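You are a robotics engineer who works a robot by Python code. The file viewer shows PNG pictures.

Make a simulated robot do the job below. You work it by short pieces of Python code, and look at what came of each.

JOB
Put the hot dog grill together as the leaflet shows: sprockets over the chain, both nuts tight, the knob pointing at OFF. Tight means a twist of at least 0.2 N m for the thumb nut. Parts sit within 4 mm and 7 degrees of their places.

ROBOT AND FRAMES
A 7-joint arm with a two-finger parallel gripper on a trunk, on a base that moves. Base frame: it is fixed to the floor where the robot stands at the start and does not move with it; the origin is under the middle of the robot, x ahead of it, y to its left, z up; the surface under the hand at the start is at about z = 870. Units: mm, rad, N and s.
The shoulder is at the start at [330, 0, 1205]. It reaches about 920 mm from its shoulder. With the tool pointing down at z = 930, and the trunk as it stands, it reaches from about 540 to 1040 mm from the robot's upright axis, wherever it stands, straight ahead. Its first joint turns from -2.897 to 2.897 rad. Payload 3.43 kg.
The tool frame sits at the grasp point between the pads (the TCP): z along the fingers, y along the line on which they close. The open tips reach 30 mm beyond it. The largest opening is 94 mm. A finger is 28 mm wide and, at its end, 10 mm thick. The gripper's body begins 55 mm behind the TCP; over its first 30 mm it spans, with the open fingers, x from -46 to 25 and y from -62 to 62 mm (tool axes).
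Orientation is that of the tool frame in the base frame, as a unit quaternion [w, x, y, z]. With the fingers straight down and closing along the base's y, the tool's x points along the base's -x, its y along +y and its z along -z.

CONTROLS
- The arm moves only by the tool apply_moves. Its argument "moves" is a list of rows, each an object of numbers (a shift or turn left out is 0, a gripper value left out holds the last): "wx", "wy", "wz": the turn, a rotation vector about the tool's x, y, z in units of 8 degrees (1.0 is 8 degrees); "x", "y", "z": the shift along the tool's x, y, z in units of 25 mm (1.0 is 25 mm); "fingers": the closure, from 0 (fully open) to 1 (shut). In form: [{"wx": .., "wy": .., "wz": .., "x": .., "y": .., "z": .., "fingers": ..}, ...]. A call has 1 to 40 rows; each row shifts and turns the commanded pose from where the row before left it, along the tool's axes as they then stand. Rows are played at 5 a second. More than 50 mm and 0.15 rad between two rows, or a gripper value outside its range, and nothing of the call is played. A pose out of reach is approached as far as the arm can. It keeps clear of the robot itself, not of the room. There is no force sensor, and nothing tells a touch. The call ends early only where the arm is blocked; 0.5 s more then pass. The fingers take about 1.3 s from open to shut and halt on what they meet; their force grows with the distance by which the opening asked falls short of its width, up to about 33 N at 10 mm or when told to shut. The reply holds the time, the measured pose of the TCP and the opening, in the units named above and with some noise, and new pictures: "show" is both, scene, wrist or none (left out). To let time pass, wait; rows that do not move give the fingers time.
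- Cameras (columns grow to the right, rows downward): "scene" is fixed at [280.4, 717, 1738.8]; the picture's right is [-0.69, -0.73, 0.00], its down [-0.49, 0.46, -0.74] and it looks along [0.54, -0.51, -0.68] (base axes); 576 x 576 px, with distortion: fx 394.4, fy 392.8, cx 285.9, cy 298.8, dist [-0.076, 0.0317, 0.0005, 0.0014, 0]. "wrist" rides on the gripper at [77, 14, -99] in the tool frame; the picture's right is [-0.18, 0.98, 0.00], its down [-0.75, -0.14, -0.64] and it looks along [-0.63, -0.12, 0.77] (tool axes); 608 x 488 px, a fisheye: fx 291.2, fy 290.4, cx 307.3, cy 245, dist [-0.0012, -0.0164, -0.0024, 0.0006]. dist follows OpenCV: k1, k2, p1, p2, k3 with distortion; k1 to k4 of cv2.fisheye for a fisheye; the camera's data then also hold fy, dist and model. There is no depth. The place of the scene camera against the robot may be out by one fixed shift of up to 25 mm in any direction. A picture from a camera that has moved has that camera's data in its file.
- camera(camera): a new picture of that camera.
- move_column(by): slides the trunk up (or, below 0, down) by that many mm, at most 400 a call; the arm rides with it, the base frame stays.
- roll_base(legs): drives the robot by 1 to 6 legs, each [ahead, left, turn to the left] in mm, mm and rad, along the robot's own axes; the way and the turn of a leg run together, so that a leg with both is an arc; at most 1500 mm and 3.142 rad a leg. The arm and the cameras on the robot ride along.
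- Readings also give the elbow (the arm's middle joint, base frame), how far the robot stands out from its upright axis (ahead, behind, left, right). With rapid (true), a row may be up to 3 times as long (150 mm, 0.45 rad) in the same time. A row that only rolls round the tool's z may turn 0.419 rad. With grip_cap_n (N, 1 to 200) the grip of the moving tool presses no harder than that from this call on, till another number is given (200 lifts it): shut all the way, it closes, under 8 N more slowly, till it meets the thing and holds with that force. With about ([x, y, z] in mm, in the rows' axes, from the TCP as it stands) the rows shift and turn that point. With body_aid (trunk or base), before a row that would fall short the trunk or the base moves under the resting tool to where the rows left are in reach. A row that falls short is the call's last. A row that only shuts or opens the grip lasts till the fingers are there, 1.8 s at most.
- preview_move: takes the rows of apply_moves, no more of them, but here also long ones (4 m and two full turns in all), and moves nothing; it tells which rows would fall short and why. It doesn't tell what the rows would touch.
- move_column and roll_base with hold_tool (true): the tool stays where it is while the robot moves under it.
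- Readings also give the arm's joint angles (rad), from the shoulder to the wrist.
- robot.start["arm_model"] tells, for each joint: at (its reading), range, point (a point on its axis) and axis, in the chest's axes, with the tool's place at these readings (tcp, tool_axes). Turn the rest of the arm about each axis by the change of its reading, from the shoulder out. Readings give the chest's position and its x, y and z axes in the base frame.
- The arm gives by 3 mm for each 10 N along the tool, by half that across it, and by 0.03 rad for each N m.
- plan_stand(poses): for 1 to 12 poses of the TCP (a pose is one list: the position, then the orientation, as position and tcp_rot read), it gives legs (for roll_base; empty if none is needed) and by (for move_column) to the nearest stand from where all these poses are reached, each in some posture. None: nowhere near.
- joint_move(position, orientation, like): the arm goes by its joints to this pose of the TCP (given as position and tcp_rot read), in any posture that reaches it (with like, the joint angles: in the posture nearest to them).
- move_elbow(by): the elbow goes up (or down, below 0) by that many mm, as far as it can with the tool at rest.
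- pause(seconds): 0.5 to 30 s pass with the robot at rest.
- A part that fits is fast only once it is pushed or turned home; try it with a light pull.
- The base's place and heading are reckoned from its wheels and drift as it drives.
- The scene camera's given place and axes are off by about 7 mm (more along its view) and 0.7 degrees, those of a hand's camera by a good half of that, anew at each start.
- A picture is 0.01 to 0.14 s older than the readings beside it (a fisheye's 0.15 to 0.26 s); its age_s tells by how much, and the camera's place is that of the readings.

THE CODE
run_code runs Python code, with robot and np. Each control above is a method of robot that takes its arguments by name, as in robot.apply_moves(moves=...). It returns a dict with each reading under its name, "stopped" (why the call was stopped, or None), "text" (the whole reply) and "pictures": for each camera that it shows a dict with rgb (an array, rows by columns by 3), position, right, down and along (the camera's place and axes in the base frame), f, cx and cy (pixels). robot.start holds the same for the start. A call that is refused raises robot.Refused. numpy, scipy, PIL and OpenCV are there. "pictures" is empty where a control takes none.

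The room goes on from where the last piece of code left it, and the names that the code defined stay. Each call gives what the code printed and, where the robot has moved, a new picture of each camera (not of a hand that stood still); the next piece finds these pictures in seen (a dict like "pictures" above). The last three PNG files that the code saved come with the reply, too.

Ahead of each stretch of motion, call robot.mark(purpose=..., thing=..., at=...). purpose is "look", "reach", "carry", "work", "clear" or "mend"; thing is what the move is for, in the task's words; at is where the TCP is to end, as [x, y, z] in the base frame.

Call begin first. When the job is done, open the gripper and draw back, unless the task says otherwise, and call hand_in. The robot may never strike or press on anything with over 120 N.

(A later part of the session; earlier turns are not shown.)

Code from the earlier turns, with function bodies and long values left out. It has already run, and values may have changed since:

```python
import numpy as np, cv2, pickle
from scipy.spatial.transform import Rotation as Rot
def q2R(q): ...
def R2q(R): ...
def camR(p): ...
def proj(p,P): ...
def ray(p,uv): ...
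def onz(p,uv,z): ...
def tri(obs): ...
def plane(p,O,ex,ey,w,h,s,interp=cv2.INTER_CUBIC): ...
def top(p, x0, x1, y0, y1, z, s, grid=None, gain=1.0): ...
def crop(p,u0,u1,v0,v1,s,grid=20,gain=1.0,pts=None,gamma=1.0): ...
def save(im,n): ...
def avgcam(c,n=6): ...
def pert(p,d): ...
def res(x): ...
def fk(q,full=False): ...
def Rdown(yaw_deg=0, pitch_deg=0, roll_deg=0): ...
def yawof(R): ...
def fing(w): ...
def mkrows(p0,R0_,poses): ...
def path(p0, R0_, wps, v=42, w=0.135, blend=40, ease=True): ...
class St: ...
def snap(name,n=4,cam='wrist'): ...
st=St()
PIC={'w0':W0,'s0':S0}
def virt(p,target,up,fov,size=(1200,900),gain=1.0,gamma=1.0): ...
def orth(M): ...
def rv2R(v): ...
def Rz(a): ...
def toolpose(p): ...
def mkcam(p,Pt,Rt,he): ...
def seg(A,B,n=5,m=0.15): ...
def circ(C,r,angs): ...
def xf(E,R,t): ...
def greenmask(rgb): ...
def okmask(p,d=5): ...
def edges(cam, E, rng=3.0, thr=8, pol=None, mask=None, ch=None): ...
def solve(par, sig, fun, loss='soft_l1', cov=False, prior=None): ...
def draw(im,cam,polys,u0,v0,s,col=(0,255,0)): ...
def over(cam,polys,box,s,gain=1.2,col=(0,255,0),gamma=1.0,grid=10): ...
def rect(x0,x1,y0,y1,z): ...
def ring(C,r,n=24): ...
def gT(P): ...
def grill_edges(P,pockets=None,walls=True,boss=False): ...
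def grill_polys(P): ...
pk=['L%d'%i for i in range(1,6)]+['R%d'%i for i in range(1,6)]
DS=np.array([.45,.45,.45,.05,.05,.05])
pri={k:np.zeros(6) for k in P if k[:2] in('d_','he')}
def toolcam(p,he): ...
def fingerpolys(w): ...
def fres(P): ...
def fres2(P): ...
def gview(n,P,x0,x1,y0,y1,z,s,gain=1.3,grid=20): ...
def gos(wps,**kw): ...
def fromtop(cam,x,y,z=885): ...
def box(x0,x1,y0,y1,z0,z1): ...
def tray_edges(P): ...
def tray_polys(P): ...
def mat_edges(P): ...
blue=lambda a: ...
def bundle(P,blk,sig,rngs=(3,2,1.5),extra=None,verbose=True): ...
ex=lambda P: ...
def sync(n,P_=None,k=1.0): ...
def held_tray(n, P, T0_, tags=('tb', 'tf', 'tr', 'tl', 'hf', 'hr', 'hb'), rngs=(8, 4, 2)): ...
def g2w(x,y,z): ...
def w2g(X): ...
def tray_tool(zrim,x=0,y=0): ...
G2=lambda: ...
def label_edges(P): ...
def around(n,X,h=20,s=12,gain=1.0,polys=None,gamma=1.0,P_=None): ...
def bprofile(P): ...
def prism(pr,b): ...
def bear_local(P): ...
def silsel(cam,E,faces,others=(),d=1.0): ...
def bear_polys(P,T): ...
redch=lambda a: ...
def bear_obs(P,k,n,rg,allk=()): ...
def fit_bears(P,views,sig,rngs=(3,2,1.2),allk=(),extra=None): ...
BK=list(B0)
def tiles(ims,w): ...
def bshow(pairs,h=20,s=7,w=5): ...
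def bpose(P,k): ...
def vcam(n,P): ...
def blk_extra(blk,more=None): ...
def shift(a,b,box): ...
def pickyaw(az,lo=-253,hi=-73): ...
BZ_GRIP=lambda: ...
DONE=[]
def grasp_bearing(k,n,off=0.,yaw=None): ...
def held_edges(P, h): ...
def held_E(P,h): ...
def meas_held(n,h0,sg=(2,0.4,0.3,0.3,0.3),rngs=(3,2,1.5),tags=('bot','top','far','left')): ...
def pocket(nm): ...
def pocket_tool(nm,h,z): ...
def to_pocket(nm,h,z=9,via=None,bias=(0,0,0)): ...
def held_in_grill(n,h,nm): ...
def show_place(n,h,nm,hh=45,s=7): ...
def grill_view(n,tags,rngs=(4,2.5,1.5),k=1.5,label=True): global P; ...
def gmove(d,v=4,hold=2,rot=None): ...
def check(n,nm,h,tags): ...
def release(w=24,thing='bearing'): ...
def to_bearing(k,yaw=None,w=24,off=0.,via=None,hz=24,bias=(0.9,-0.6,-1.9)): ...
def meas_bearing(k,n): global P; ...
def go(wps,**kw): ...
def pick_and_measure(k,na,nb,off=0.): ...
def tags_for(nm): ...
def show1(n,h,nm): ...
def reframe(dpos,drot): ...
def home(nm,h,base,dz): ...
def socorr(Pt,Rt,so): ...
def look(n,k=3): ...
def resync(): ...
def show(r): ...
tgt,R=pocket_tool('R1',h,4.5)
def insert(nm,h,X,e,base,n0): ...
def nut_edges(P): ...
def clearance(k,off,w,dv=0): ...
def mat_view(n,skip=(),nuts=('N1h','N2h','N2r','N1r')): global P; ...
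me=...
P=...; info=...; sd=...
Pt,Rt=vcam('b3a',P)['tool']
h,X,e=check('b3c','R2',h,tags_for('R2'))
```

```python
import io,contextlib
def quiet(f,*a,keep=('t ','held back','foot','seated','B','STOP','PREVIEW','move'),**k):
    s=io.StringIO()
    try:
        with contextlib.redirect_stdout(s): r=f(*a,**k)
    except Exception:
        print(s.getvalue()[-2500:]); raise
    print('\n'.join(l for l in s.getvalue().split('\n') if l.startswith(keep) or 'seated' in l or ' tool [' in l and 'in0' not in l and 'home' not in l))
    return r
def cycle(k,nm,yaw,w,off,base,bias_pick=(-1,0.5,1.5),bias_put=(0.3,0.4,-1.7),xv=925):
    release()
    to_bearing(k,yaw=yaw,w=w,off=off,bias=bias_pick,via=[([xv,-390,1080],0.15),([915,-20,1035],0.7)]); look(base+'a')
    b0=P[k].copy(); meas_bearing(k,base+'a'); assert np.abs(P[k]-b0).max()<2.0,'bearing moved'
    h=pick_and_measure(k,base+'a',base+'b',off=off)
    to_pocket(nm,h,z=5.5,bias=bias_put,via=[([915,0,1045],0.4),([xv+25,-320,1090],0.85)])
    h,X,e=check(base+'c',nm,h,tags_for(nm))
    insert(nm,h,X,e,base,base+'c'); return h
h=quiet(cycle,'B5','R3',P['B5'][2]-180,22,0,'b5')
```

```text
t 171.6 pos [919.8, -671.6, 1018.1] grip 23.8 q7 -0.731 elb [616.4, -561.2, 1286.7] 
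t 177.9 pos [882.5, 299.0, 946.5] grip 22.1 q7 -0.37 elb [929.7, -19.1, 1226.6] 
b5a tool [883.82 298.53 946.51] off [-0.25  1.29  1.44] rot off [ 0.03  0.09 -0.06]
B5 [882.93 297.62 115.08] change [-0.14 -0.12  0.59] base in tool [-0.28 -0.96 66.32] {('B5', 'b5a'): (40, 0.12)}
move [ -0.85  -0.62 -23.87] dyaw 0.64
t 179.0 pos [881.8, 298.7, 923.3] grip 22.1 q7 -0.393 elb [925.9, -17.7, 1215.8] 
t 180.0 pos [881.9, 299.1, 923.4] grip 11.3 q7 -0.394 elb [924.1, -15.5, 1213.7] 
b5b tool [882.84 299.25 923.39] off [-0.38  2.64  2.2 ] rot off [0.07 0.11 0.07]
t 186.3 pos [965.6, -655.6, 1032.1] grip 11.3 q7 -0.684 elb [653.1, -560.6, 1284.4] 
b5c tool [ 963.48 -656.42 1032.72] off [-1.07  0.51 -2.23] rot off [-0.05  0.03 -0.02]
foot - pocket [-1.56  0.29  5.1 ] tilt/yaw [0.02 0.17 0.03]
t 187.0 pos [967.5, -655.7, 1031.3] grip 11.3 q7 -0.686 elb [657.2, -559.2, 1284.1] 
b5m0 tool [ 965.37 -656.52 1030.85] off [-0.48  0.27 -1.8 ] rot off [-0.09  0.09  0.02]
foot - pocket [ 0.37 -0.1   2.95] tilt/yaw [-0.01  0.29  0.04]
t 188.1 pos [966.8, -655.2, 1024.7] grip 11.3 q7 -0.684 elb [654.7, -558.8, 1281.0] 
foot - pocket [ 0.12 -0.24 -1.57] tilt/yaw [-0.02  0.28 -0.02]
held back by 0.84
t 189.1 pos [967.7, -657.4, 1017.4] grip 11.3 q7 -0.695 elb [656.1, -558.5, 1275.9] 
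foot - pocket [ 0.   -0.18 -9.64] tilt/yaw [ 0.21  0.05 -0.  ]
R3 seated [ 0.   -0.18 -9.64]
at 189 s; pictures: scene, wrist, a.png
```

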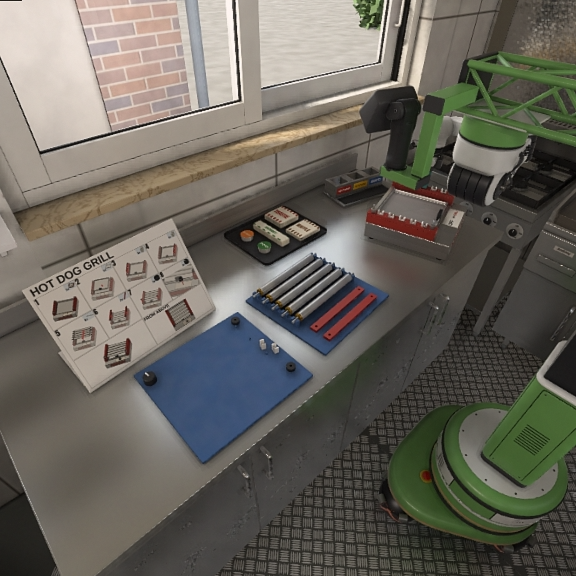

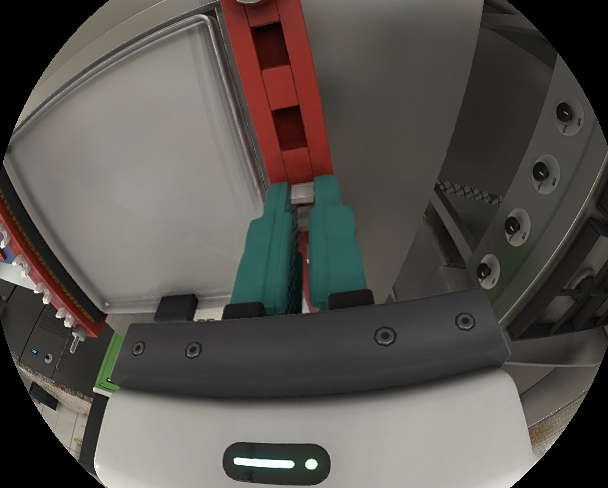

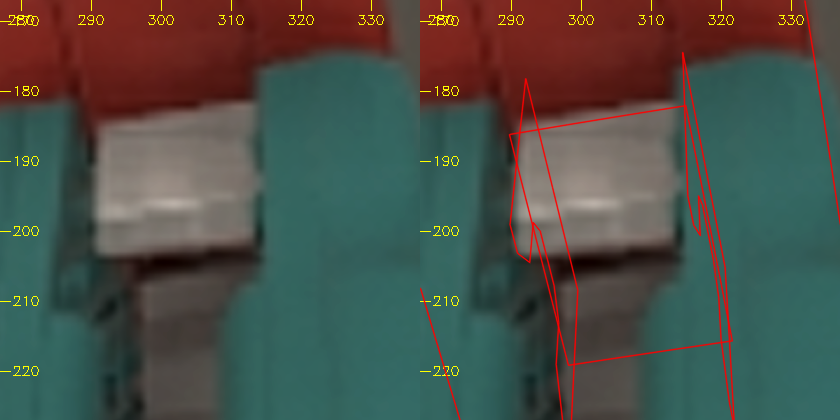

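```python
h=quiet(cycle,'B6','R4',P['B6'][2]-360,20,-2.5,'b6',bias_pick=(-0.4,1.5,1.6),bias_put=(-0.6,0.3,-2.0),xv=945)
```

```text
t 190.1 pos [968.2, -655.6, 1017.1] grip 24.0 q7 -0.693 elb [656.4, -557.2, 1277.9] 
t 196.4 pos [837.9, 303.7, 945.5] grip 20.0 q7 2.089 elb [918.5, -12.5, 1205.0] 
b6a tool [839.41 303.22 945.81] off [-2.3   1.29  0.84] rot off [0.22 0.15 0.07]
B6 [839.07 304.13 158.45] change [ 0.1  -0.17 -0.98] base in tool [-0.11 -0.08 65.89] {('B6', 'b6a'): (40, 0.16)}
move [  2.08  -0.59 -23.44] dyaw -1.07
t 197.4 pos [840.4, 302.6, 923.8] grip 20.0 q7 2.087 elb [916.0, -16.2, 1191.0] 
t 198.8 pos [840.5, 302.8, 923.5] grip 11.0 q7 2.087 elb [916.0, -16.2, 1191.0] 
b6b tool [842.22 301.8  923.33] off [-1.58  0.47  1.81] rot off [0.1  0.12 0.12]
t 205.1 pos [1008.5, -644.0, 1034.2] grip 11.0 q7 -0.67 elb [694.9, -549.6, 1279.4] 
b6c tool [1006.77 -645.01 1034.54] off [ 0.6  -0.75 -0.82] rot off [ 0.18  0.02 -0.12]
foot - pocket [ 0.45 -0.57  6.46] tilt/yaw [ 0.17 -0.02 -0.04]
t 206.2 pos [1008.6, -642.2, 1026.7] grip 11.0 q7 -0.67 elb [694.6, -550.5, 1275.9] 
foot - pocket [ 0.98  0.37 -0.23] tilt/yaw [ 0.24  0.08 -0.09]
held back by 3.5
t 207.7 pos [1007.6, -642.8, 1025.4] grip 11.0 q7 -0.674 elb [692.7, -550.0, 1272.2] 
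b6in1 tool [1005.69 -644.18 1024.89] off [ 0.88  0.54 -0.02] rot off [ 0.19  0.16 -0.11]
foot - pocket [-0.1  -0.15 -4.51] tilt/yaw [ 0.17  0.12 -0.05]
held back by 1.03
t 208.5 pos [1007.5, -642.5, 1018.1] grip 11.0 q7 -0.668 elb [694.7, -548.7, 1270.5] 
foot - pocket [-0.06  0.38 -9.6 ] tilt/yaw [ 0.05  0.18 -0.04]
R4 seated [-0.06  0.38 -9.6 ]
at 209 s; pictures: scene, wrist, a.png
```

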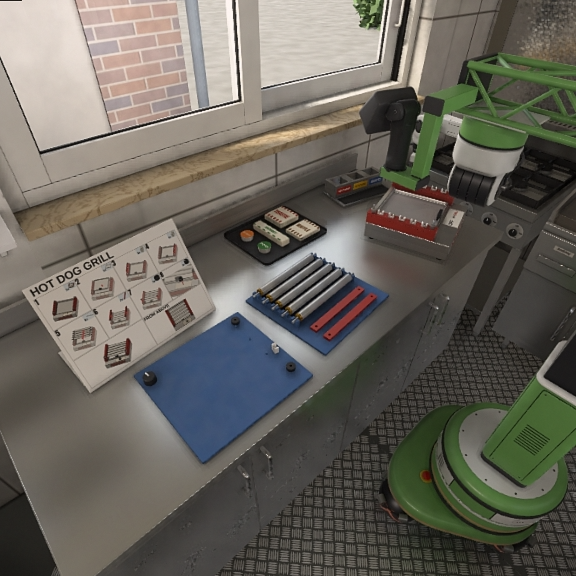

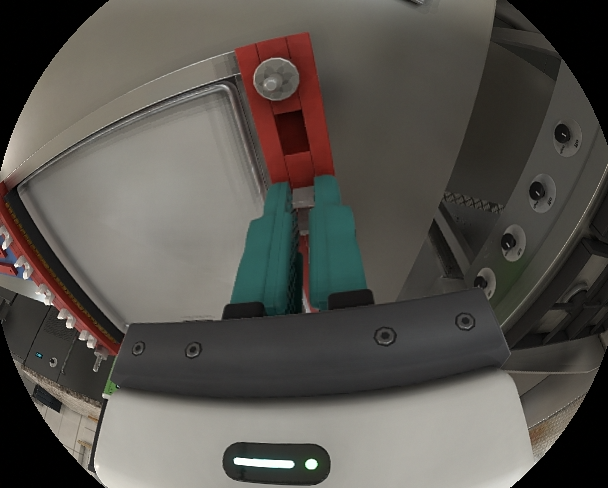

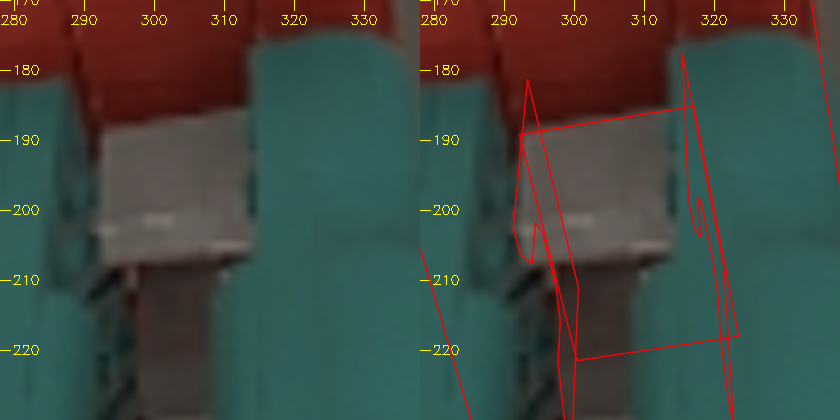

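```python
h=quiet(cycle,'B7','R5',P['B7'][2]-360,22,0.5,'b7',bias_pick=(-1.5,1.0,1.2),bias_put=(0.5,0.1,-1.0),xv=965)
```

```text
t 209.5 pos [1007.8, -642.4, 1017.7] grip 24.0 q7 -0.67 elb [696.0, -549.7, 1270.3] 
t 215.7 pos [803.9, 288.8, 946.8] grip 22.5 q7 2.077 elb [920.1, -19.6, 1193.9] 
b7a tool [804.88 287.49 946.89] off [-2.04  0.15  1.52] rot off [ 0.34 -0.02  0.01]
B7 [806.08 287.94 165.4 ] change [ 0.17 -0.28 -1.15] base in tool [ 1.48 -0.18 66.66] {('B7', 'b7a'): (40, 0.18)}
move [  1.01   0.31 -24.21] dyaw -1.16
t 216.7 pos [804.4, 289.4, 922.5] grip 22.5 q7 2.077 elb [915.5, -19.5, 1183.2] 
t 217.5 pos [804.6, 288.6, 923.7] grip 11.2 q7 2.077 elb [915.5, -19.5, 1183.2] 
b7b tool [805.73 288.69 924.01] off [-2.21  1.05  2.85] rot off [ 0.38 -0.01  0.2 ]
t 223.8 pos [1042.3, -631.2, 1033.4] grip 11.1 q7 -0.67 elb [727.6, -540.0, 1271.0] 
b7c tool [1041.3  -632.7  1033.67] off [ 1.81  0.81 -1.12] rot off [ 0.38  0.02 -0.01]
foot - pocket [0.62 0.19 5.95] tilt/yaw [ 0.38 -0.08 -0.01]
t 225.1 pos [1041.7, -632.1, 1023.6] grip 11.1 q7 -0.674 elb [729.6, -540.7, 1264.7] 
foot - pocket [-0.33  0.21 -2.11] tilt/yaw [ 0.5   0.08 -0.04]
held back by -0.88
t 225.9 pos [1043.1, -633.2, 1018.7] grip 11.1 q7 -0.677 elb [728.1, -539.0, 1262.9] 
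foot - pocket [ 0.34 -0.05 -9.77] tilt/yaw [ 0.43 -0.05  0.01]
R5 seated [ 0.34 -0.05 -9.77]
at 226 s; pictures: scene, wrist, a.png
```

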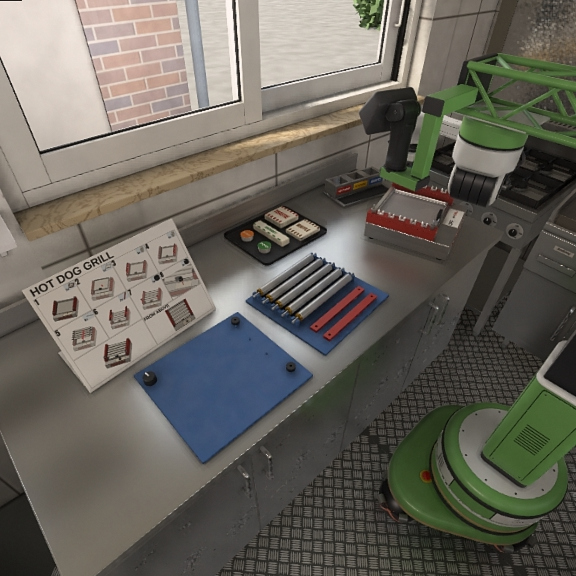

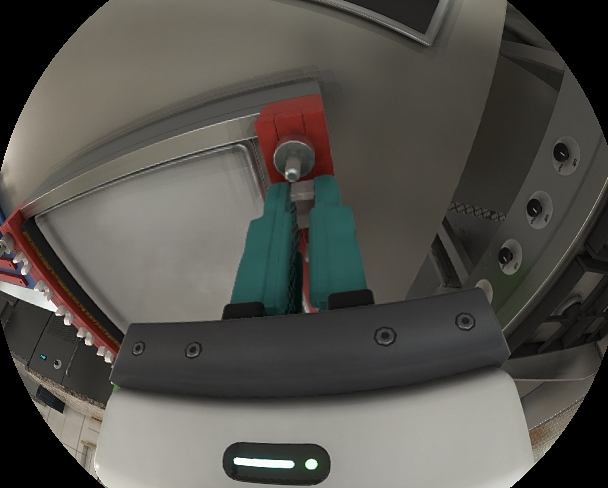

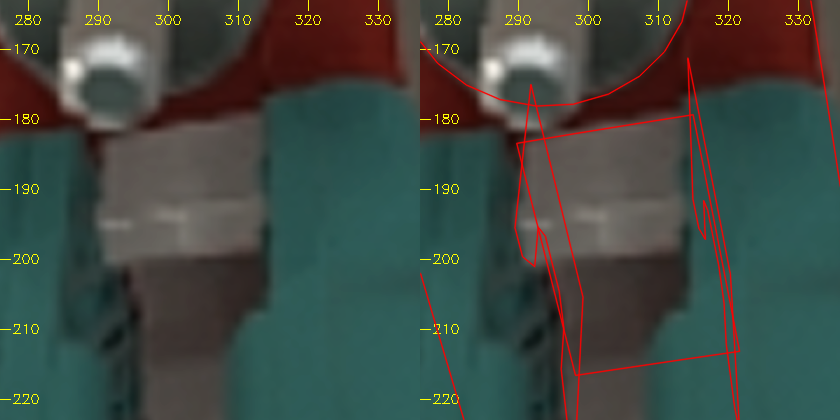

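```python
save(np.hstack([top(vcam('b3a',P),820,1050,110,240,905,5,10,1.2),top(vcam('b6a',P),820,1050,110,240,905,5,10,1.2)]),'a.png')
save(np.hstack([top(vcam('b10c',P),690,1060,-160,-30,905,3.4,10,1.2),top(vcam('b2c',P),690,1060,-160,-30,905,3.4,10,1.2),top(vcam('w1',P),690,1060,-160,-30,905,3.4,10,1.2)]),'b.png')
save(top(vcam('w1',P),720,1060,-150,230,905,3.4,20,1.1),'c.png')
```

```text
at 226 s; pictures: a.png, b.png, c.png
```

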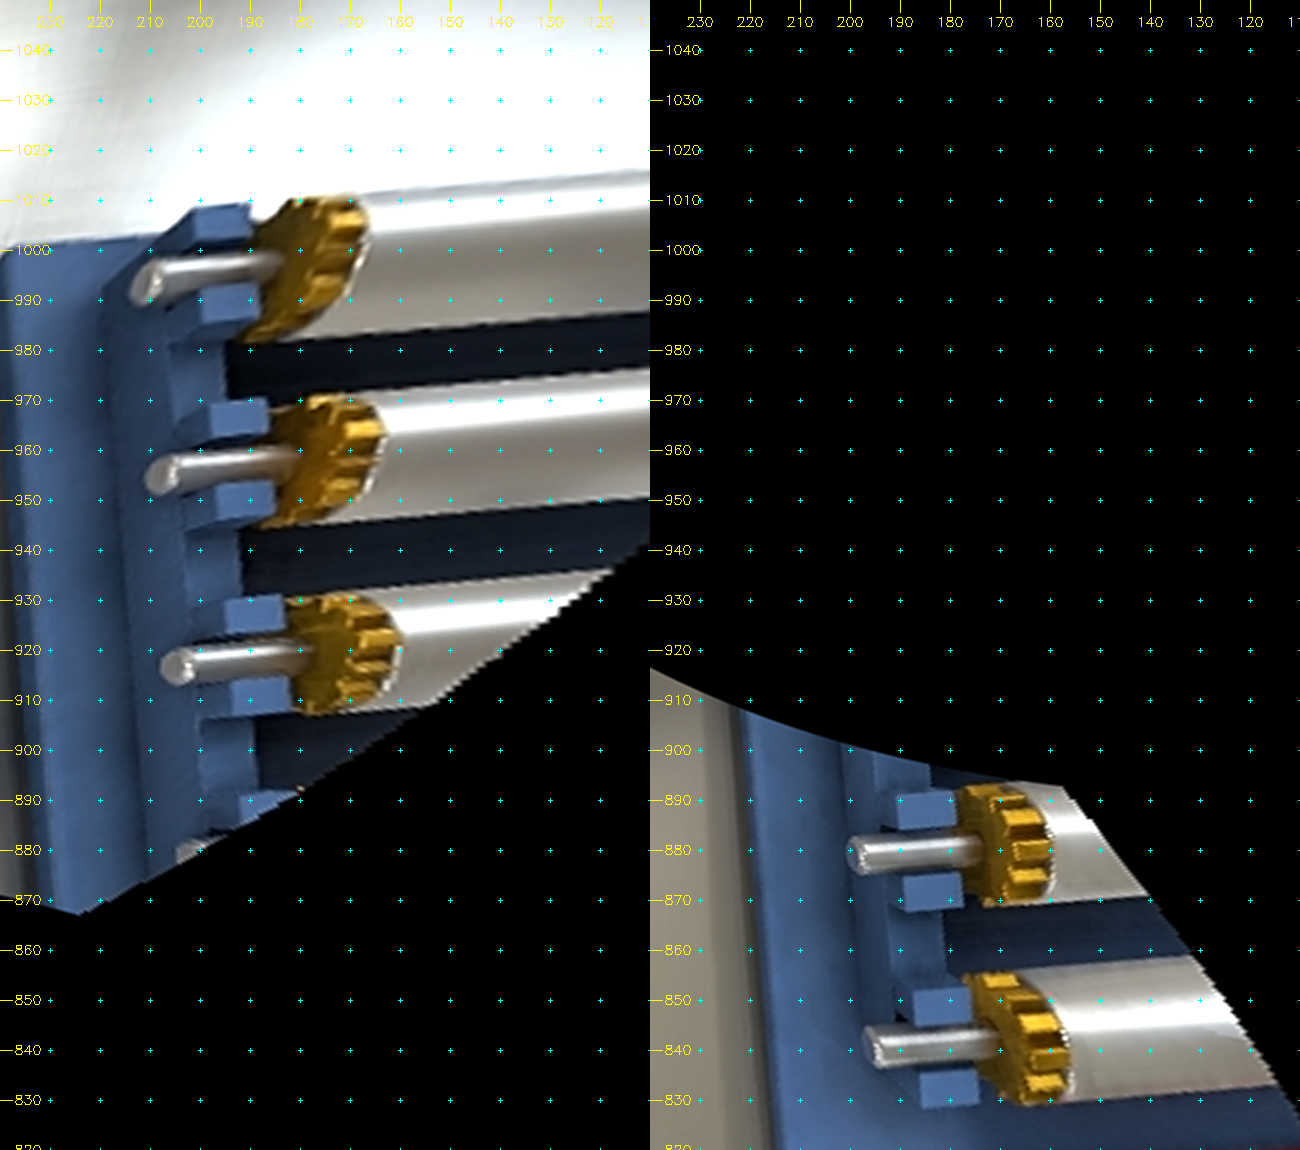

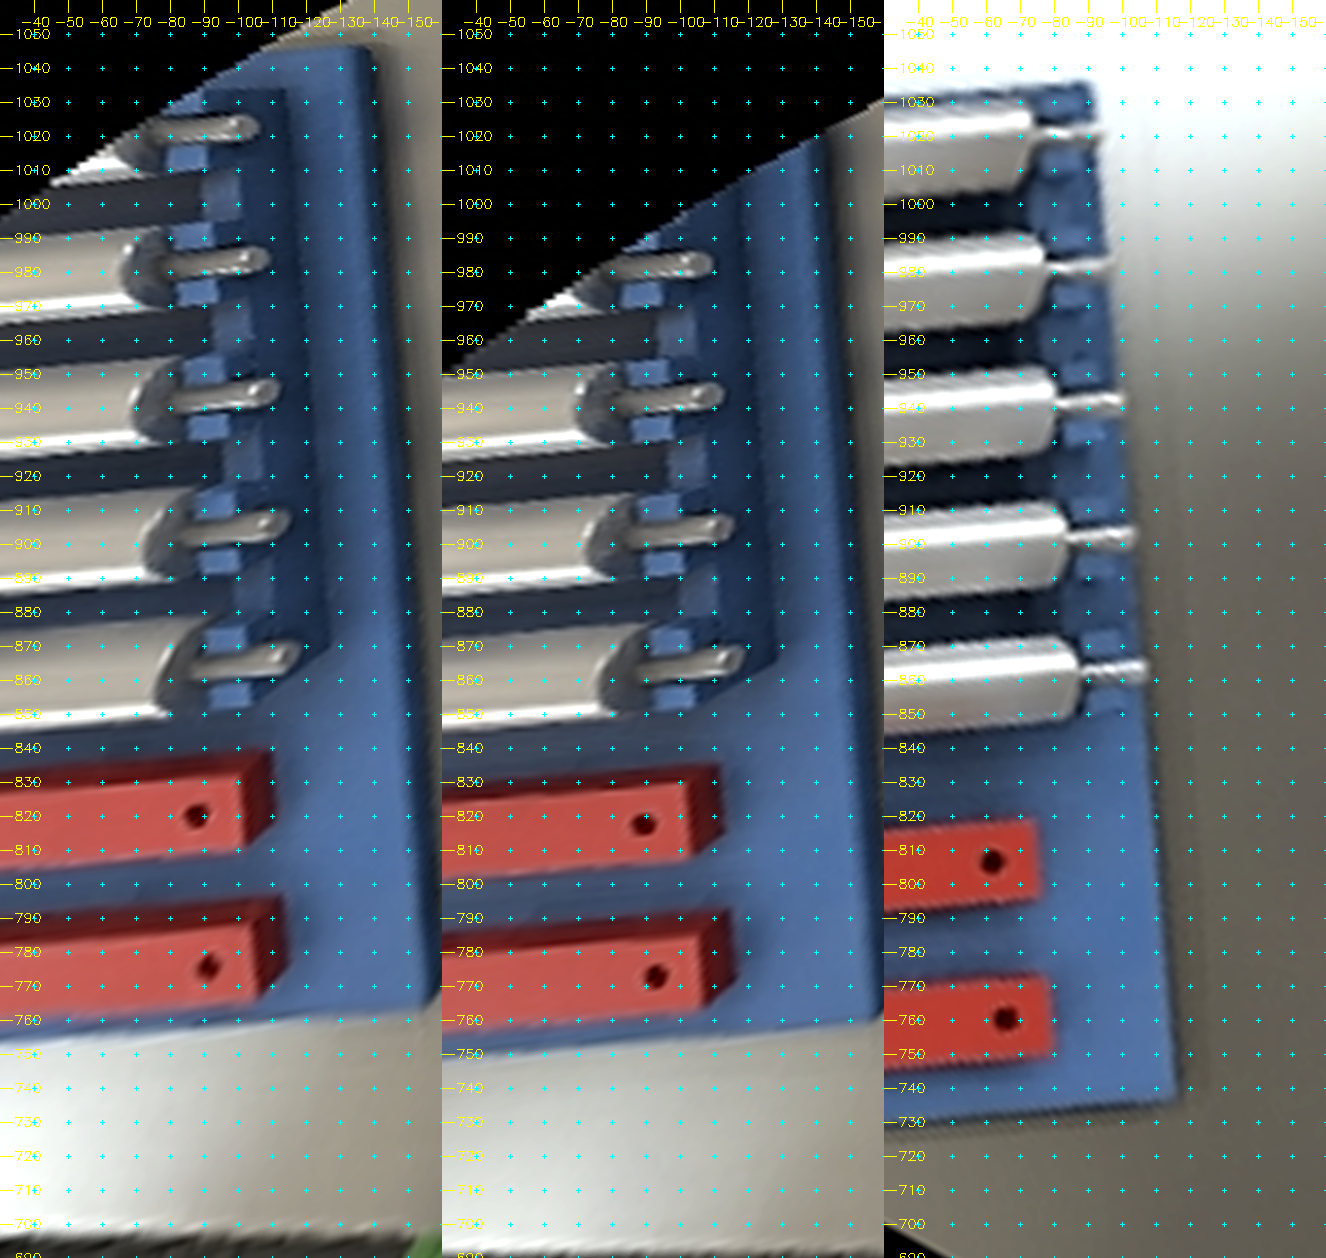

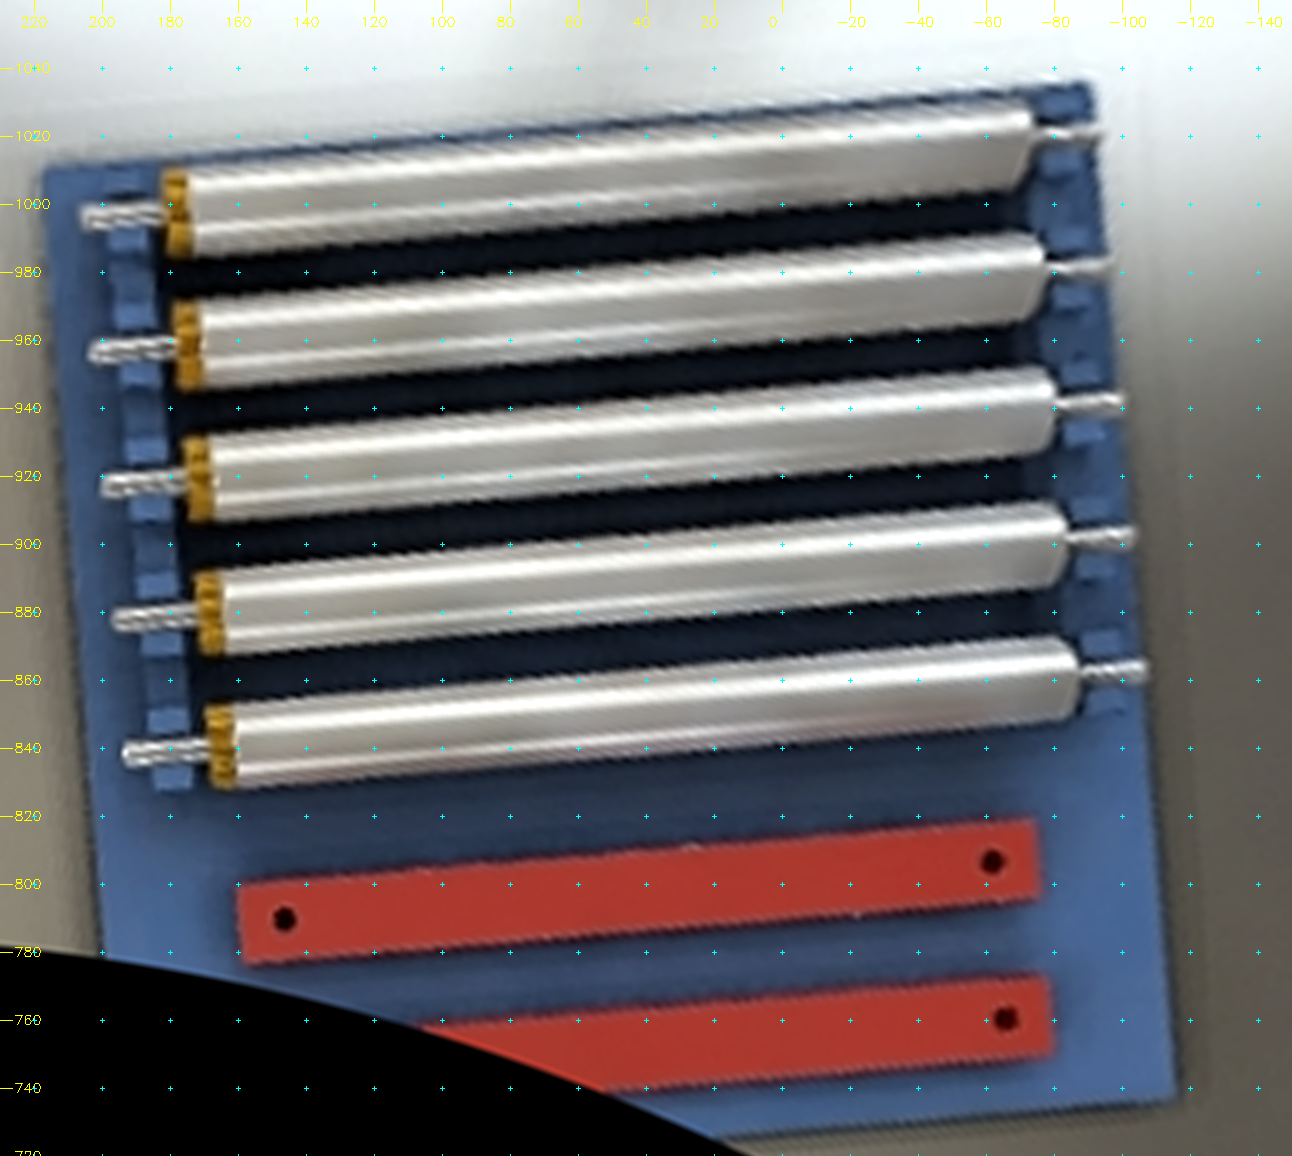

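```python
lib5=r'''
def cyl_sil(C,A,u,r,s,side):
    # points on the outline of a cylinder (axis A+s*u, radius r) seen from C
    d=C-A; d=d-(d@u)*u; L=np.linalg.norm(d); e1=d/L; e2=np.cross(u,e1); ca=r/L
    n=ca*e1+side*np.sqrt(1-ca*ca)*e2; s=np.asarray(s,float)[:,None]
    return np.hstack([A+s*u+r*n,np.tile(u,(len(s),1))])
def arc_vis(C,A,u,r,angs):
    # arc of a circle round axis u at A; angle 0 faces the camera
    d=C-A; d=d-(d@u)*u; e1=d/np.linalg.norm(d); e2=np.cross(u,e1); a=np.radians(np.array(angs,float))[:,None]
    return np.hstack([A+r*(np.cos(a)*e1+np.sin(a)*e2),-np.sin(a)*e1+np.cos(a)*e2])
def roller_E(P,C,A,u,pre=''):
    E=[];tag=[]
    def add(e,n): E.append(e); tag.extend([pre+n]*len(e))
    for sd_ in(1,-1):
        add(cyl_sil(C,A,u,P['rr'],np.linspace(-112,104,19),sd_),'body')
        add(cyl_sil(C,A,u,P['ra'],np.linspace(142,148,3),sd_),'axL'); add(cyl_sil(C,A,u,P['ra'],-np.linspace(142,148,3),sd_),'axR')
    add(arc_vis(C,A+P['rs']*u,u,P['rr'],np.linspace(-55,55,7)),'spr')
    add(arc_vis(C,A-P['rb']*u,u,P['rr'],np.linspace(-55,55,7)),'end')
    for s,n in((1,'tipL'),(-1,'tipR')):
        B=A+s*P['rl']*u; outside=(C-B)@u*s>0
        add(arc_vis(C,B,u,P['ra'],np.array([-30,0,30])+(180 if outside else 0)),n)
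    return np.vstack(E),tag
def rack_axis(P,i):
    R=Rz(P['rk'][3]); return P['rk'][:3]+R@[(i-3)*P['rp'],P['ry'][i-1],0],R[:,1]
def rack_edges(P,cam):
    E=[];tag=[]
    for i in range(1,6):
        e,t=roller_E(P,cam['position'],*rack_axis(P,i),pre=str(i)); E.append(e); tag+=t
    return np.vstack(E),np.array(tag)
def roller_polys(P,C,A,u):
    L=[]
    for r,s in((P['rr'],[-P['rb'],P['rb']]),(P['ra'],[P['rb'],P['rl']]),(P['ra'],[-P['rb'],-P['rl']])):
        for sd_ in(1,-1): L.append(cyl_sil(C,A,u,r,s,sd_)[:,:3])
    for r,s in((P['rr'],P['rs']),(P['rr'],P['rb']),(P['rr'],-P['rb']),(P['ra'],P['rl']),(P['ra'],-P['rl'])): L.append(arc_vis(C,A+s*u,u,r,np.linspace(-180,180,25))[:,:3])
    return L
def cap_local(P):
    E=[];tag=[]
    def add(e,n): E.append(e); tag.extend([n]*len(e))
    a,b=P['ca'],P['cb']
    for s,n in((1,'p'),(-1,'m')):
        add(circ([s*P['chx'],0,0],P['chr'],np.arange(0,360,30)),'hole'+n)
        add(seg([-a+6,s*b,0],[a-6,s*b,0],22,0),'side'+n); add(seg([s*a,-b+2,0],[s*a,b-2,0],6,0),'end'+n)
        add(seg([-a+6,s*b,-P['ct']],[a-6,s*b,-P['ct']],22,0),'bside'+n); add(seg([s*a,-b+2,-P['ct']],[s*a,b-2,-P['ct']],6,0),'bend'+n)
    return np.vstack(E),tag
def cap_T(P,k): c=P[k]; return Rz(c[2]),np.array([c[0],c[1],P['cz']])
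def cap_vis(P,E,tag,T,C):
    # drop bottom edges that face away from the camera
    c=(C-T[1])@T[0]; out=[]
    for t in tag:
        hid=(t=='bsidep' and c[1]<P['cb']+15) or (t=='bsidem' and c[1]>-P['cb']-15) or (t=='bendp' and c[0]<P['ca']+15) or (t=='bendm' and c[0]>-P['ca']-15)
        out.append('x' if hid else t)
    return out
def cap_edges(P,cam):
    E0,t0=cap_local(P); E=[];tag=[]
    for k in('C1','C2'):
        T=cap_T(P,k); E.append(xf(E0,*T)); tag+=[k+t for t in cap_vis(P,E0,t0,T,cam['position'])]
    return np.vstack(E),np.array(tag)
def cap_polys(P,T): return [xf(l,*T) for l in [rect(-P['ca'],P['ca'],-P['cb'],P['cb'],0),rect(-P['ca'],P['ca'],-P['cb'],P['cb'],-P['ct']),ring([P['chx'],0,0],P['chr']),ring([-P['chx'],0,0],P['chr'])]]
def W_(f): return lambda P,cam:f(P)
def bundle2(P,blk,sig,rngs=(3,2,1.5),extra=None,verbose=True,thr=6):
    # blk: list of (f(P,cam), view, tag test, sigma, channel)
    for rg in rngs:
        obs=[]
        for f,n,tg,sg,ch in blk:
            c=vcam(n,P); E,tag=f(P,c); m,nn,ok=edges(c,E,rg,thr,mask=PIC[n]['mask'],ch=ch)
            ok&=np.array([tg(t) for t in tag]) if callable(tg) else np.isin(tag,tg)
            if ok.any(): obs.append((f,n,m[ok],nn[ok],ok,sg,tag[ok]))
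        def fun(P,split=False):
            cams={n:vcam(n,P) for n in set(o[1] for o in obs)}
            r=[((proj(cams[n],f(P,cams[n])[0][ok,:3])-m)*nn).sum(1)/sg for f,n,m,nn,ok,sg,tg in obs]
            return r if split else np.concatenate(r+([extra(P)] if extra else []))
        P,sd=solve(P,sig,fun,'cauchy',True,pri)
    if verbose:
        for r,(f,n,m,nn,ok,sg,tg) in zip(fun(P,True),obs):
            print(f.__name__,n,len(r),'med %.2f'%np.median(np.abs(r*sg)),{str(t):round(float(np.median(np.abs(r[tg==t]*sg))),1) for t in np.unique(tg) if np.median(np.abs(r[tg==t]*sg))>0.6})
    return P,sd
'''
open('lib5.py','w').write(lib5); exec(lib5)
P.update(dict(rk=np.array([931.,48.5,899.,4.5]),rp=40.,ry=np.zeros(5),rr=12.5,ra=3.,rs=118.,rb=126.,rl=152.,
  C1=np.array([751.,39.,94.5]),C2=np.array([798.,41.,94.5]),cz=890.,ca=121.,cb=12.,ct=10.,chx=108.,chr=3.6))
o1=[tri([(vcam('w1',P),proj(vcam('w1',P),[*a,905])),(vcam('b10c',P),proj(vcam('b10c',P),[*b,905]))]) for a,b in[((806.7,-61.5),(820,-87.5)),((760.4,-65.5),(775.3,-91))]]; print(o1)
print(tri([(vcam('w1',P),proj(vcam('w1',P),[838.3,194,905])),(vcam('b6a',P),proj(vcam('b6a',P),[840.3,195,905]))]))
print(tri([(vcam('w1',P),proj(vcam('w1',P),[862.5,-106,905])),(vcam('b10c',P),proj(vcam('b10c',P),[867,-114.5,905]))]))
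print(onz(vcam('w1',P),proj(vcam('w1',P),[790,146.3,905]),o1[0][0][2]))
```

```text
[(array([805.41, -69.33, 889.65]), [[-0.1, -0.1], [-0.1, -0.1]]), (array([757.68, -73.3 , 889.83]), [[-0.0, -0.0], [-0.0, -0.0]])]
(array([838.61, 193.9 , 902.21]), [[-0.2, 0.2], [-0.2, 0.7]])
(array([ 862.91, -109.03,  899.81]), [[0.1, 0.1], [0.1, 0.1]])
[788.28 145.65 889.65]
at 226 s; pictures: none, as the robot has not moved
```

```python
P.update(dict(rk=np.array([930.5,48.8,900.,4.55]),C2=np.array([796.85,38.2,94.55]),C1=np.array([749.1,34.3,94.55]),cz=889.7))
VW=['w1','w4','b3a','b4a','b4b','b5a','b6a','b7a','b2c','b10c','b1c']
blk=[(rack_edges,n,(lambda t:True),0.6,None) for n in VW]+[(cap_edges,n,(lambda t:t!='x' and t[2:]!='x'),0.5,None) for n in('w0','w1','w4','b2c','b10c','b1c','b6a','b7a')]
sig={k:np.inf for k in('rk','rr','ra','rs','rb','rl','C1','C2','cz','ca','cb','ct','chx','chr')}; sig['ry']=0.7; sig['rp']=0.1; pri['ry']=np.zeros(5); pri['rp']=40.
for n in VW+['w0']: pri['d_'+n]=P['d_'+n].copy(); sig['d_'+n]=DS*0.6
P,sd=bundle2(P,blk,sig,(2.5,1.5,1.2))
for k in sig:
    if k[:2]!='d_': print(k,np.round(P[k],2),np.round(sd[k],2))
def allpolys(c): return [l for i in range(1,6) for l in roller_polys(P,c['position'],*rack_axis(P,i))]+cap_polys(P,cap_T(P,'C1'))+cap_polys(P,cap_T(P,'C2'))
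c=vcam('b3a',P); a=over(c,allpolys(c),(0,130,70,240),5,1.1,(255,0,0)); c=vcam('b10c',P); b=over(c,allpolys(c),(0,130,115,285),5,1.2,(0,255,0))
save(np.hstack([a,b]),'a.png')
```

```text
rack_edges w1 344 med 0.14 {'4tipL': 0.6}
rack_edges w4 96 med 0.16 {}
rack_edges b3a 58 med 0.19 {}
rack_edges b4a 66 med 0.20 {'5tipR': 1.0}
rack_edges b4b 55 med 0.20 {}
rack_edges b5a 5 med 0.43 {'3axL': 0.6}
rack_edges b6a 27 med 0.29 {}
rack_edges b7a 23 med 0.26 {'2axL': 1.2}
rack_edges b2c 66 med 0.13 {}
rack_edges b10c 109 med 0.14 {}
rack_edges b1c 31 med 0.09 {}
cap_edges w0 188 med 0.10 {}
cap_edges w1 163 med 0.15 {'C1bsidem': 0.8}
cap_edges w4 150 med 0.08 {}
cap_edges b2c 154 med 0.09 {}
cap_edges b10c 192 med 0.09 {}
cap_edges b1c 126 med 0.08 {}
cap_edges b6a 80 med 0.08 {}
cap_edges b7a 88 med 0.09 {}
rk [930.16  48.94 899.14   4.68] [0.1  0.35 0.15 0.02]
rr 12.48 0.04
ra 3.6 0.04
rs 119.34 0.16
rb 126.68 0.2
rl 151.35 0.14
C1 [748.57  33.87  94.7 ] [0.14 0.14 0.04]
C2 [796.34  37.78  94.71] [0.12 0.14 0.04]
cz 889.39 0.15
ca 122.08 0.1
cb 11.98 0.04
ct 9.33 0.09
chx 108.01 0.1
chr 3.45 0.05
ry [ 0.    0.02 -0.06  0.02  0.02] [0.33 0.34 0.34 0.34 0.34]
rp 40.01 0.03
at 226 s; pictures: a.png
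```

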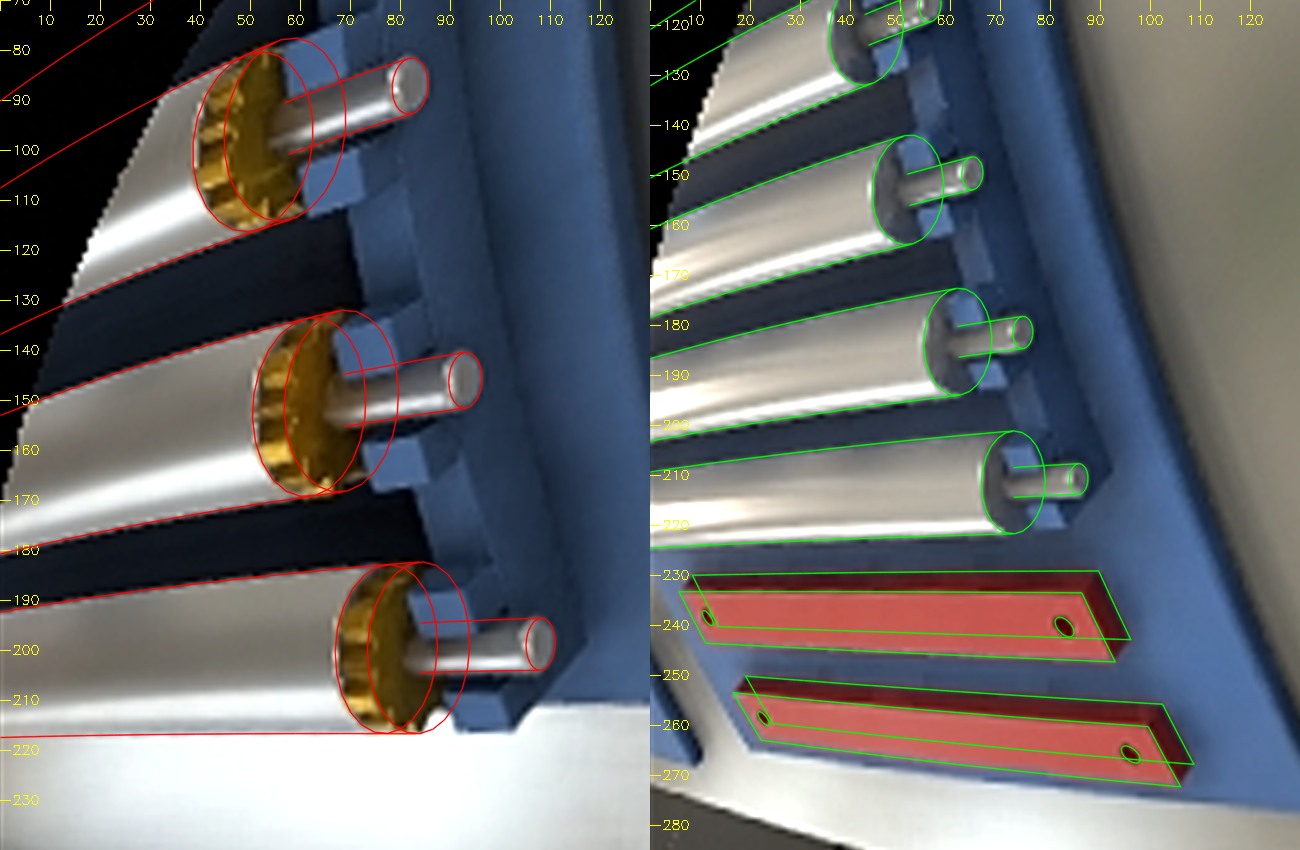

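```python
PITCH=-15.; RD=22.
def roller_tool(A,azim,dz=0):
    R=Rdown(azim-90,PITCH); return A+[0,0,dz]-R@[0,0,RD],R
def slerp(R1,R2,f): return R1@Rot.from_rotvec(Rot.from_matrix(R1.T@R2).as_rotvec()*f).as_matrix()
def to_roller(i,wps0,bias=(-1.2,0.5,0.5),hz=32):
    A,u=rack_axis(P,i); tgt,R=roller_tool(A,P['rk'][3]); robot.mark(purpose='reach',thing='roller',at=tgt.round().tolist()); tgt=tgt-np.array(bias)
    w=fing(29.5)
    wps=[(X,slerp(st.R,R,f),w)+tuple(sp) for X,f,*sp in wps0]+[(tgt+[0,-25,hz+40],R,w),(tgt+[0,0,hz+10],R,w,25),(tgt+[0,0,hz],R,w,12)]
    return gos(wps,hold=2)
RDONE=[]
def rack_view(n,k=1.3,rngs=(4,2.5,1.5)):
    global P
    P,sd=bundle2(P,[(rack_edges,n,(lambda t:int(t[0]) not in RDONE),0.6,None),(cap_edges,n,(lambda t:t[2:]!='x'),0.6,None)],{'d_'+n:DS*k},rngs); print('d',P['d_'+n],sd['d_'+n][:3])
release(24)
reframe([0.6,0.3,-0.8],[0.15,0,0])
to_roller(1,[(st.p+[0,0,16],0,16),(st.p+[0,0,55],0),([960,-400,1082],0.4),([900,-160,1050],0.8)])
look('r1a'); rack_view('r1a'); c=vcam('r1a',P); save(over(c,allpolys(c),(100,540,0,330),3.2,1.0,(255,0,0)),'a.png')
Pt,Rt=c['tool']; A,u=rack_axis(P,1); print('axis in tool',Rt.T@(A-Pt),Rt.T@u*57.3)
```

```text
t 226.9 pos [1041.0, -631.5, 1017.2] grip 24.0 q7 -0.672 elb [727.6, -540.2, 1260.9] 
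t 232.0 pos [849.2, 47.1, 951.1] grip 29.1 q7 0.225 elb [971.6, -198.1, 1221.8] 
r1a tool [849.12  46.35 950.55] off [-2.01 -1.24 -1.34] rot off [-0.11 -0.11  0.11]
rack_edges r1a 185 med 0.19 {'4axR': 1.3}
cap_edges r1a 105 med 0.11 {}
d [ 0.37  0.36  0.43 -0.02  0.04  0.03] [0.06 0.15 0.05]
axis in tool [ 9.32  0.48 51.18] [ 55.31   0.14 -14.95]
at 232 s; pictures: scene, wrist, a.png
```

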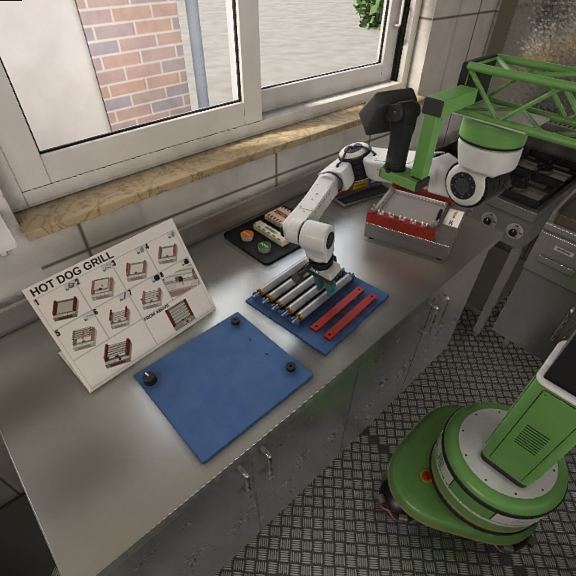

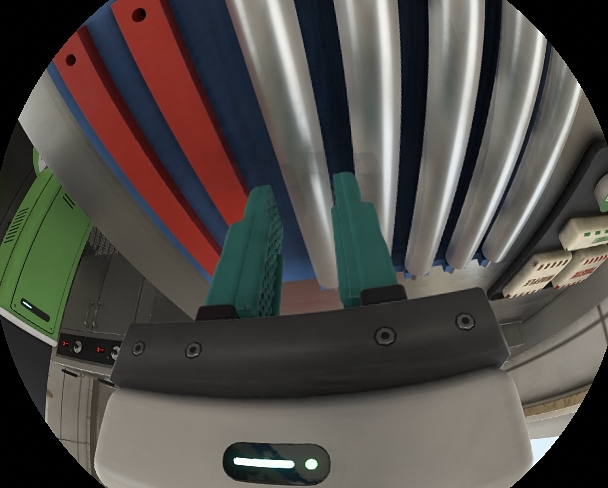

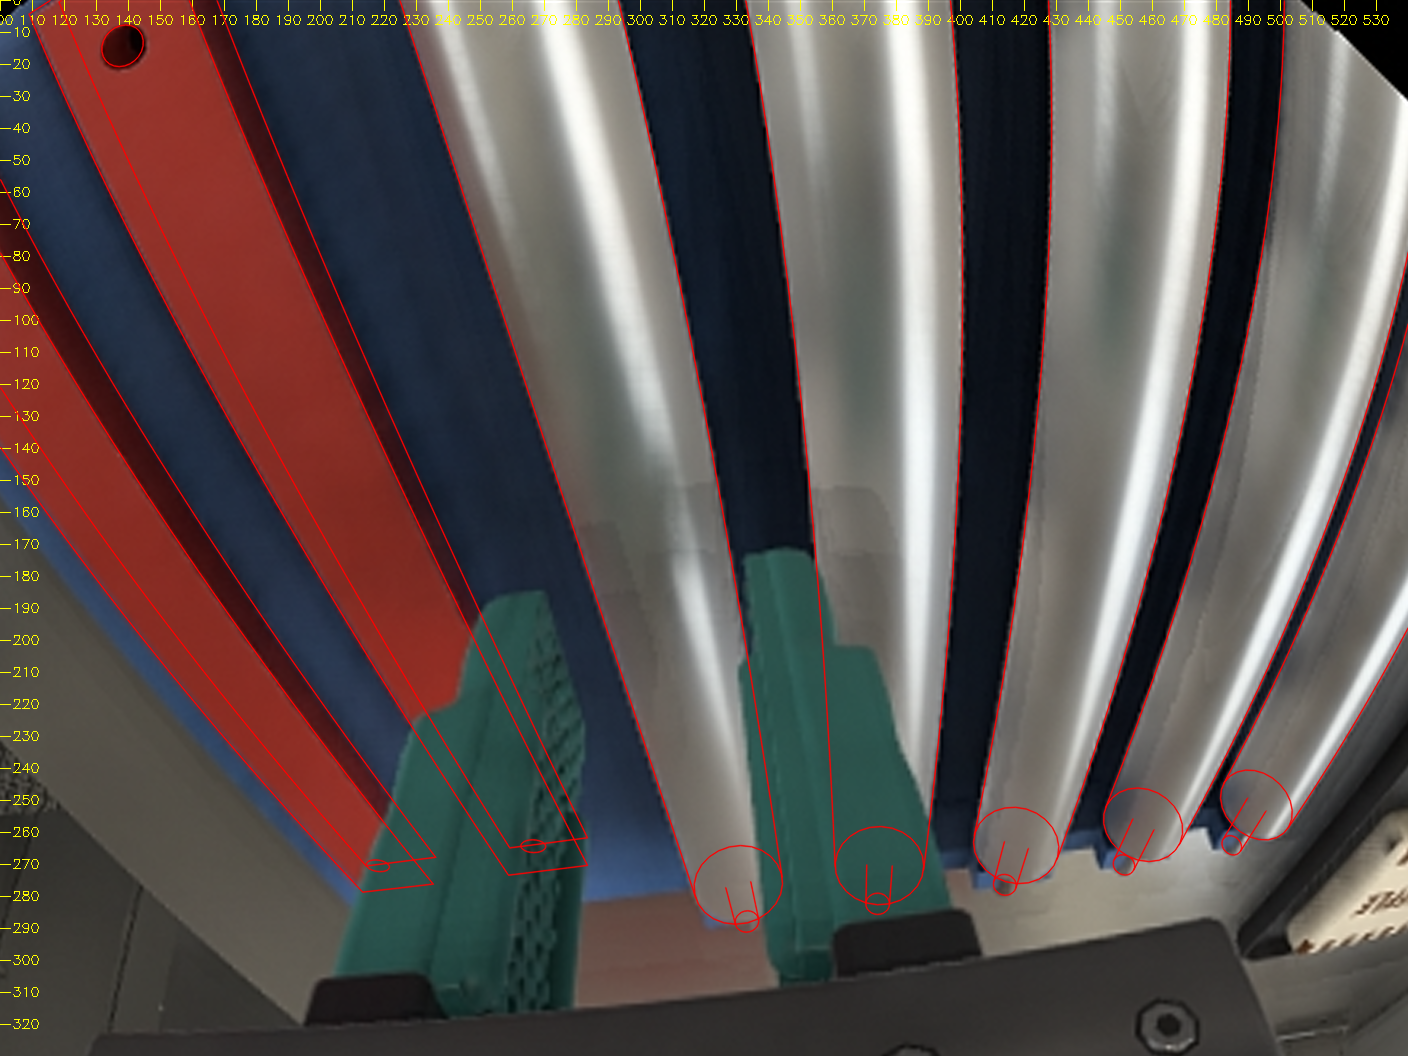

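```python
def grasp_roller(i,n):
    Pt,Rt=vcam(n,P)['tool']; A,u=rack_axis(P,i); tgt,R=roller_tool(A,P['rk'][3]); d=tgt-Pt; dy=yawof(R)-yawof(Rt); print('move',d,'dyaw',round(dy,2))
    Rn=Rz(dy*0.7)@st.R; p0=st.p.copy()
    gos([(p0+[d[0],d[1],d[2]*0.3],Rn,None),(p0+d,Rn,None,9)],v=10,ease=False)
    return go([(st.p,st.R,1.0)])
def held_roller(i,n):
    # axis of the gripped roller in the tool frame: along-axis place from the rack, the rest from its outline
    Pt,Rt=vcam(n,P)['tool']; A,u=rack_axis(P,i); a=Rt.T@(A-Pt); ut=Rt.T@u
    return fit_held_roller(n,a,ut)
def fit_held_roller(n,a,ut):
    c=toolcam(PIC[n],P['he']); e2=np.array([0,1.,0]); e3=np.cross(ut,e2); e3/=np.linalg.norm(e3)
    def ax(X):
        d=X['d']; u=ut+np.radians(d[2])*e2+np.radians(d[3])*e3; return a+d[0]*e2+d[1]*e3,u/np.linalg.norm(u)
    X={'d':np.array([-a[1],0,-np.degrees(ut[1]),0])}; p0={'d':X['d'].copy()}
    for rg in(3,2,1.5):
        E,tag=roller_E(P,c['position'],*ax(X)); m,nn,ok=edges(c,E,rg,6,mask=PIC[n]['mask']); ok&=np.array(tag)=='body'
        fun=lambda X:((proj(c,roller_E(P,c['position'],*ax(X))[0][ok,:3])-m[ok])*nn[ok]).sum(1)/0.4
        X=solve(X,{'d':np.array([0.4,0.7,0.3,0.7])},fun,'cauchy',False,p0)
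    a2,u2=ax(X); print('held roller',a2,u2*57.3,'change',X['d'],ok.sum(),round(np.median(np.abs(fun(X)))*0.4,2)); return a2,u2
r=grasp_roller(1,'r1a'); RDONE.append(1)
look('r1b'); rack_view('r1b'); hr=held_roller(1,'r1b')
c=toolcam(PIC['r1b'],P['he']); save(over(c,roller_polys(P,c['position'],*hr),(180,460,0,330),3.2,1.0,(255,0,0)),'a.png')
```

```text
move [  0.44   1.38 -30.59] dyaw -0.14
t 233.1 pos [849.1, 49.6, 921.1] grip 29.1 q7 0.211 elb [965.5, -193.7, 1205.9] 
t 233.9 pos [849.4, 49.7, 920.8] grip 24.2 q7 0.211 elb [965.7, -188.9, 1209.4] 
r1b tool [849.51  49.38 921.  ] off [-2.06  0.41 -0.3 ] rot off [-0.11 -0.12  0.25]
rack_edges r1b 109 med 0.20 {'5body': 0.8, '5end': 0.7}
cap_edges r1b 92 med 0.11 {}
d [ 0.35  0.15 -0.21  0.04  0.07  0.02] [0.06 0.16 0.04]
held roller [-1.32 -0.01 22.51] [ 55.32   0.21 -14.94] change [ 0.07 -0.25  0.04 -0.04] 22 0.08
at 234 s; pictures: scene, wrist, a.png
```

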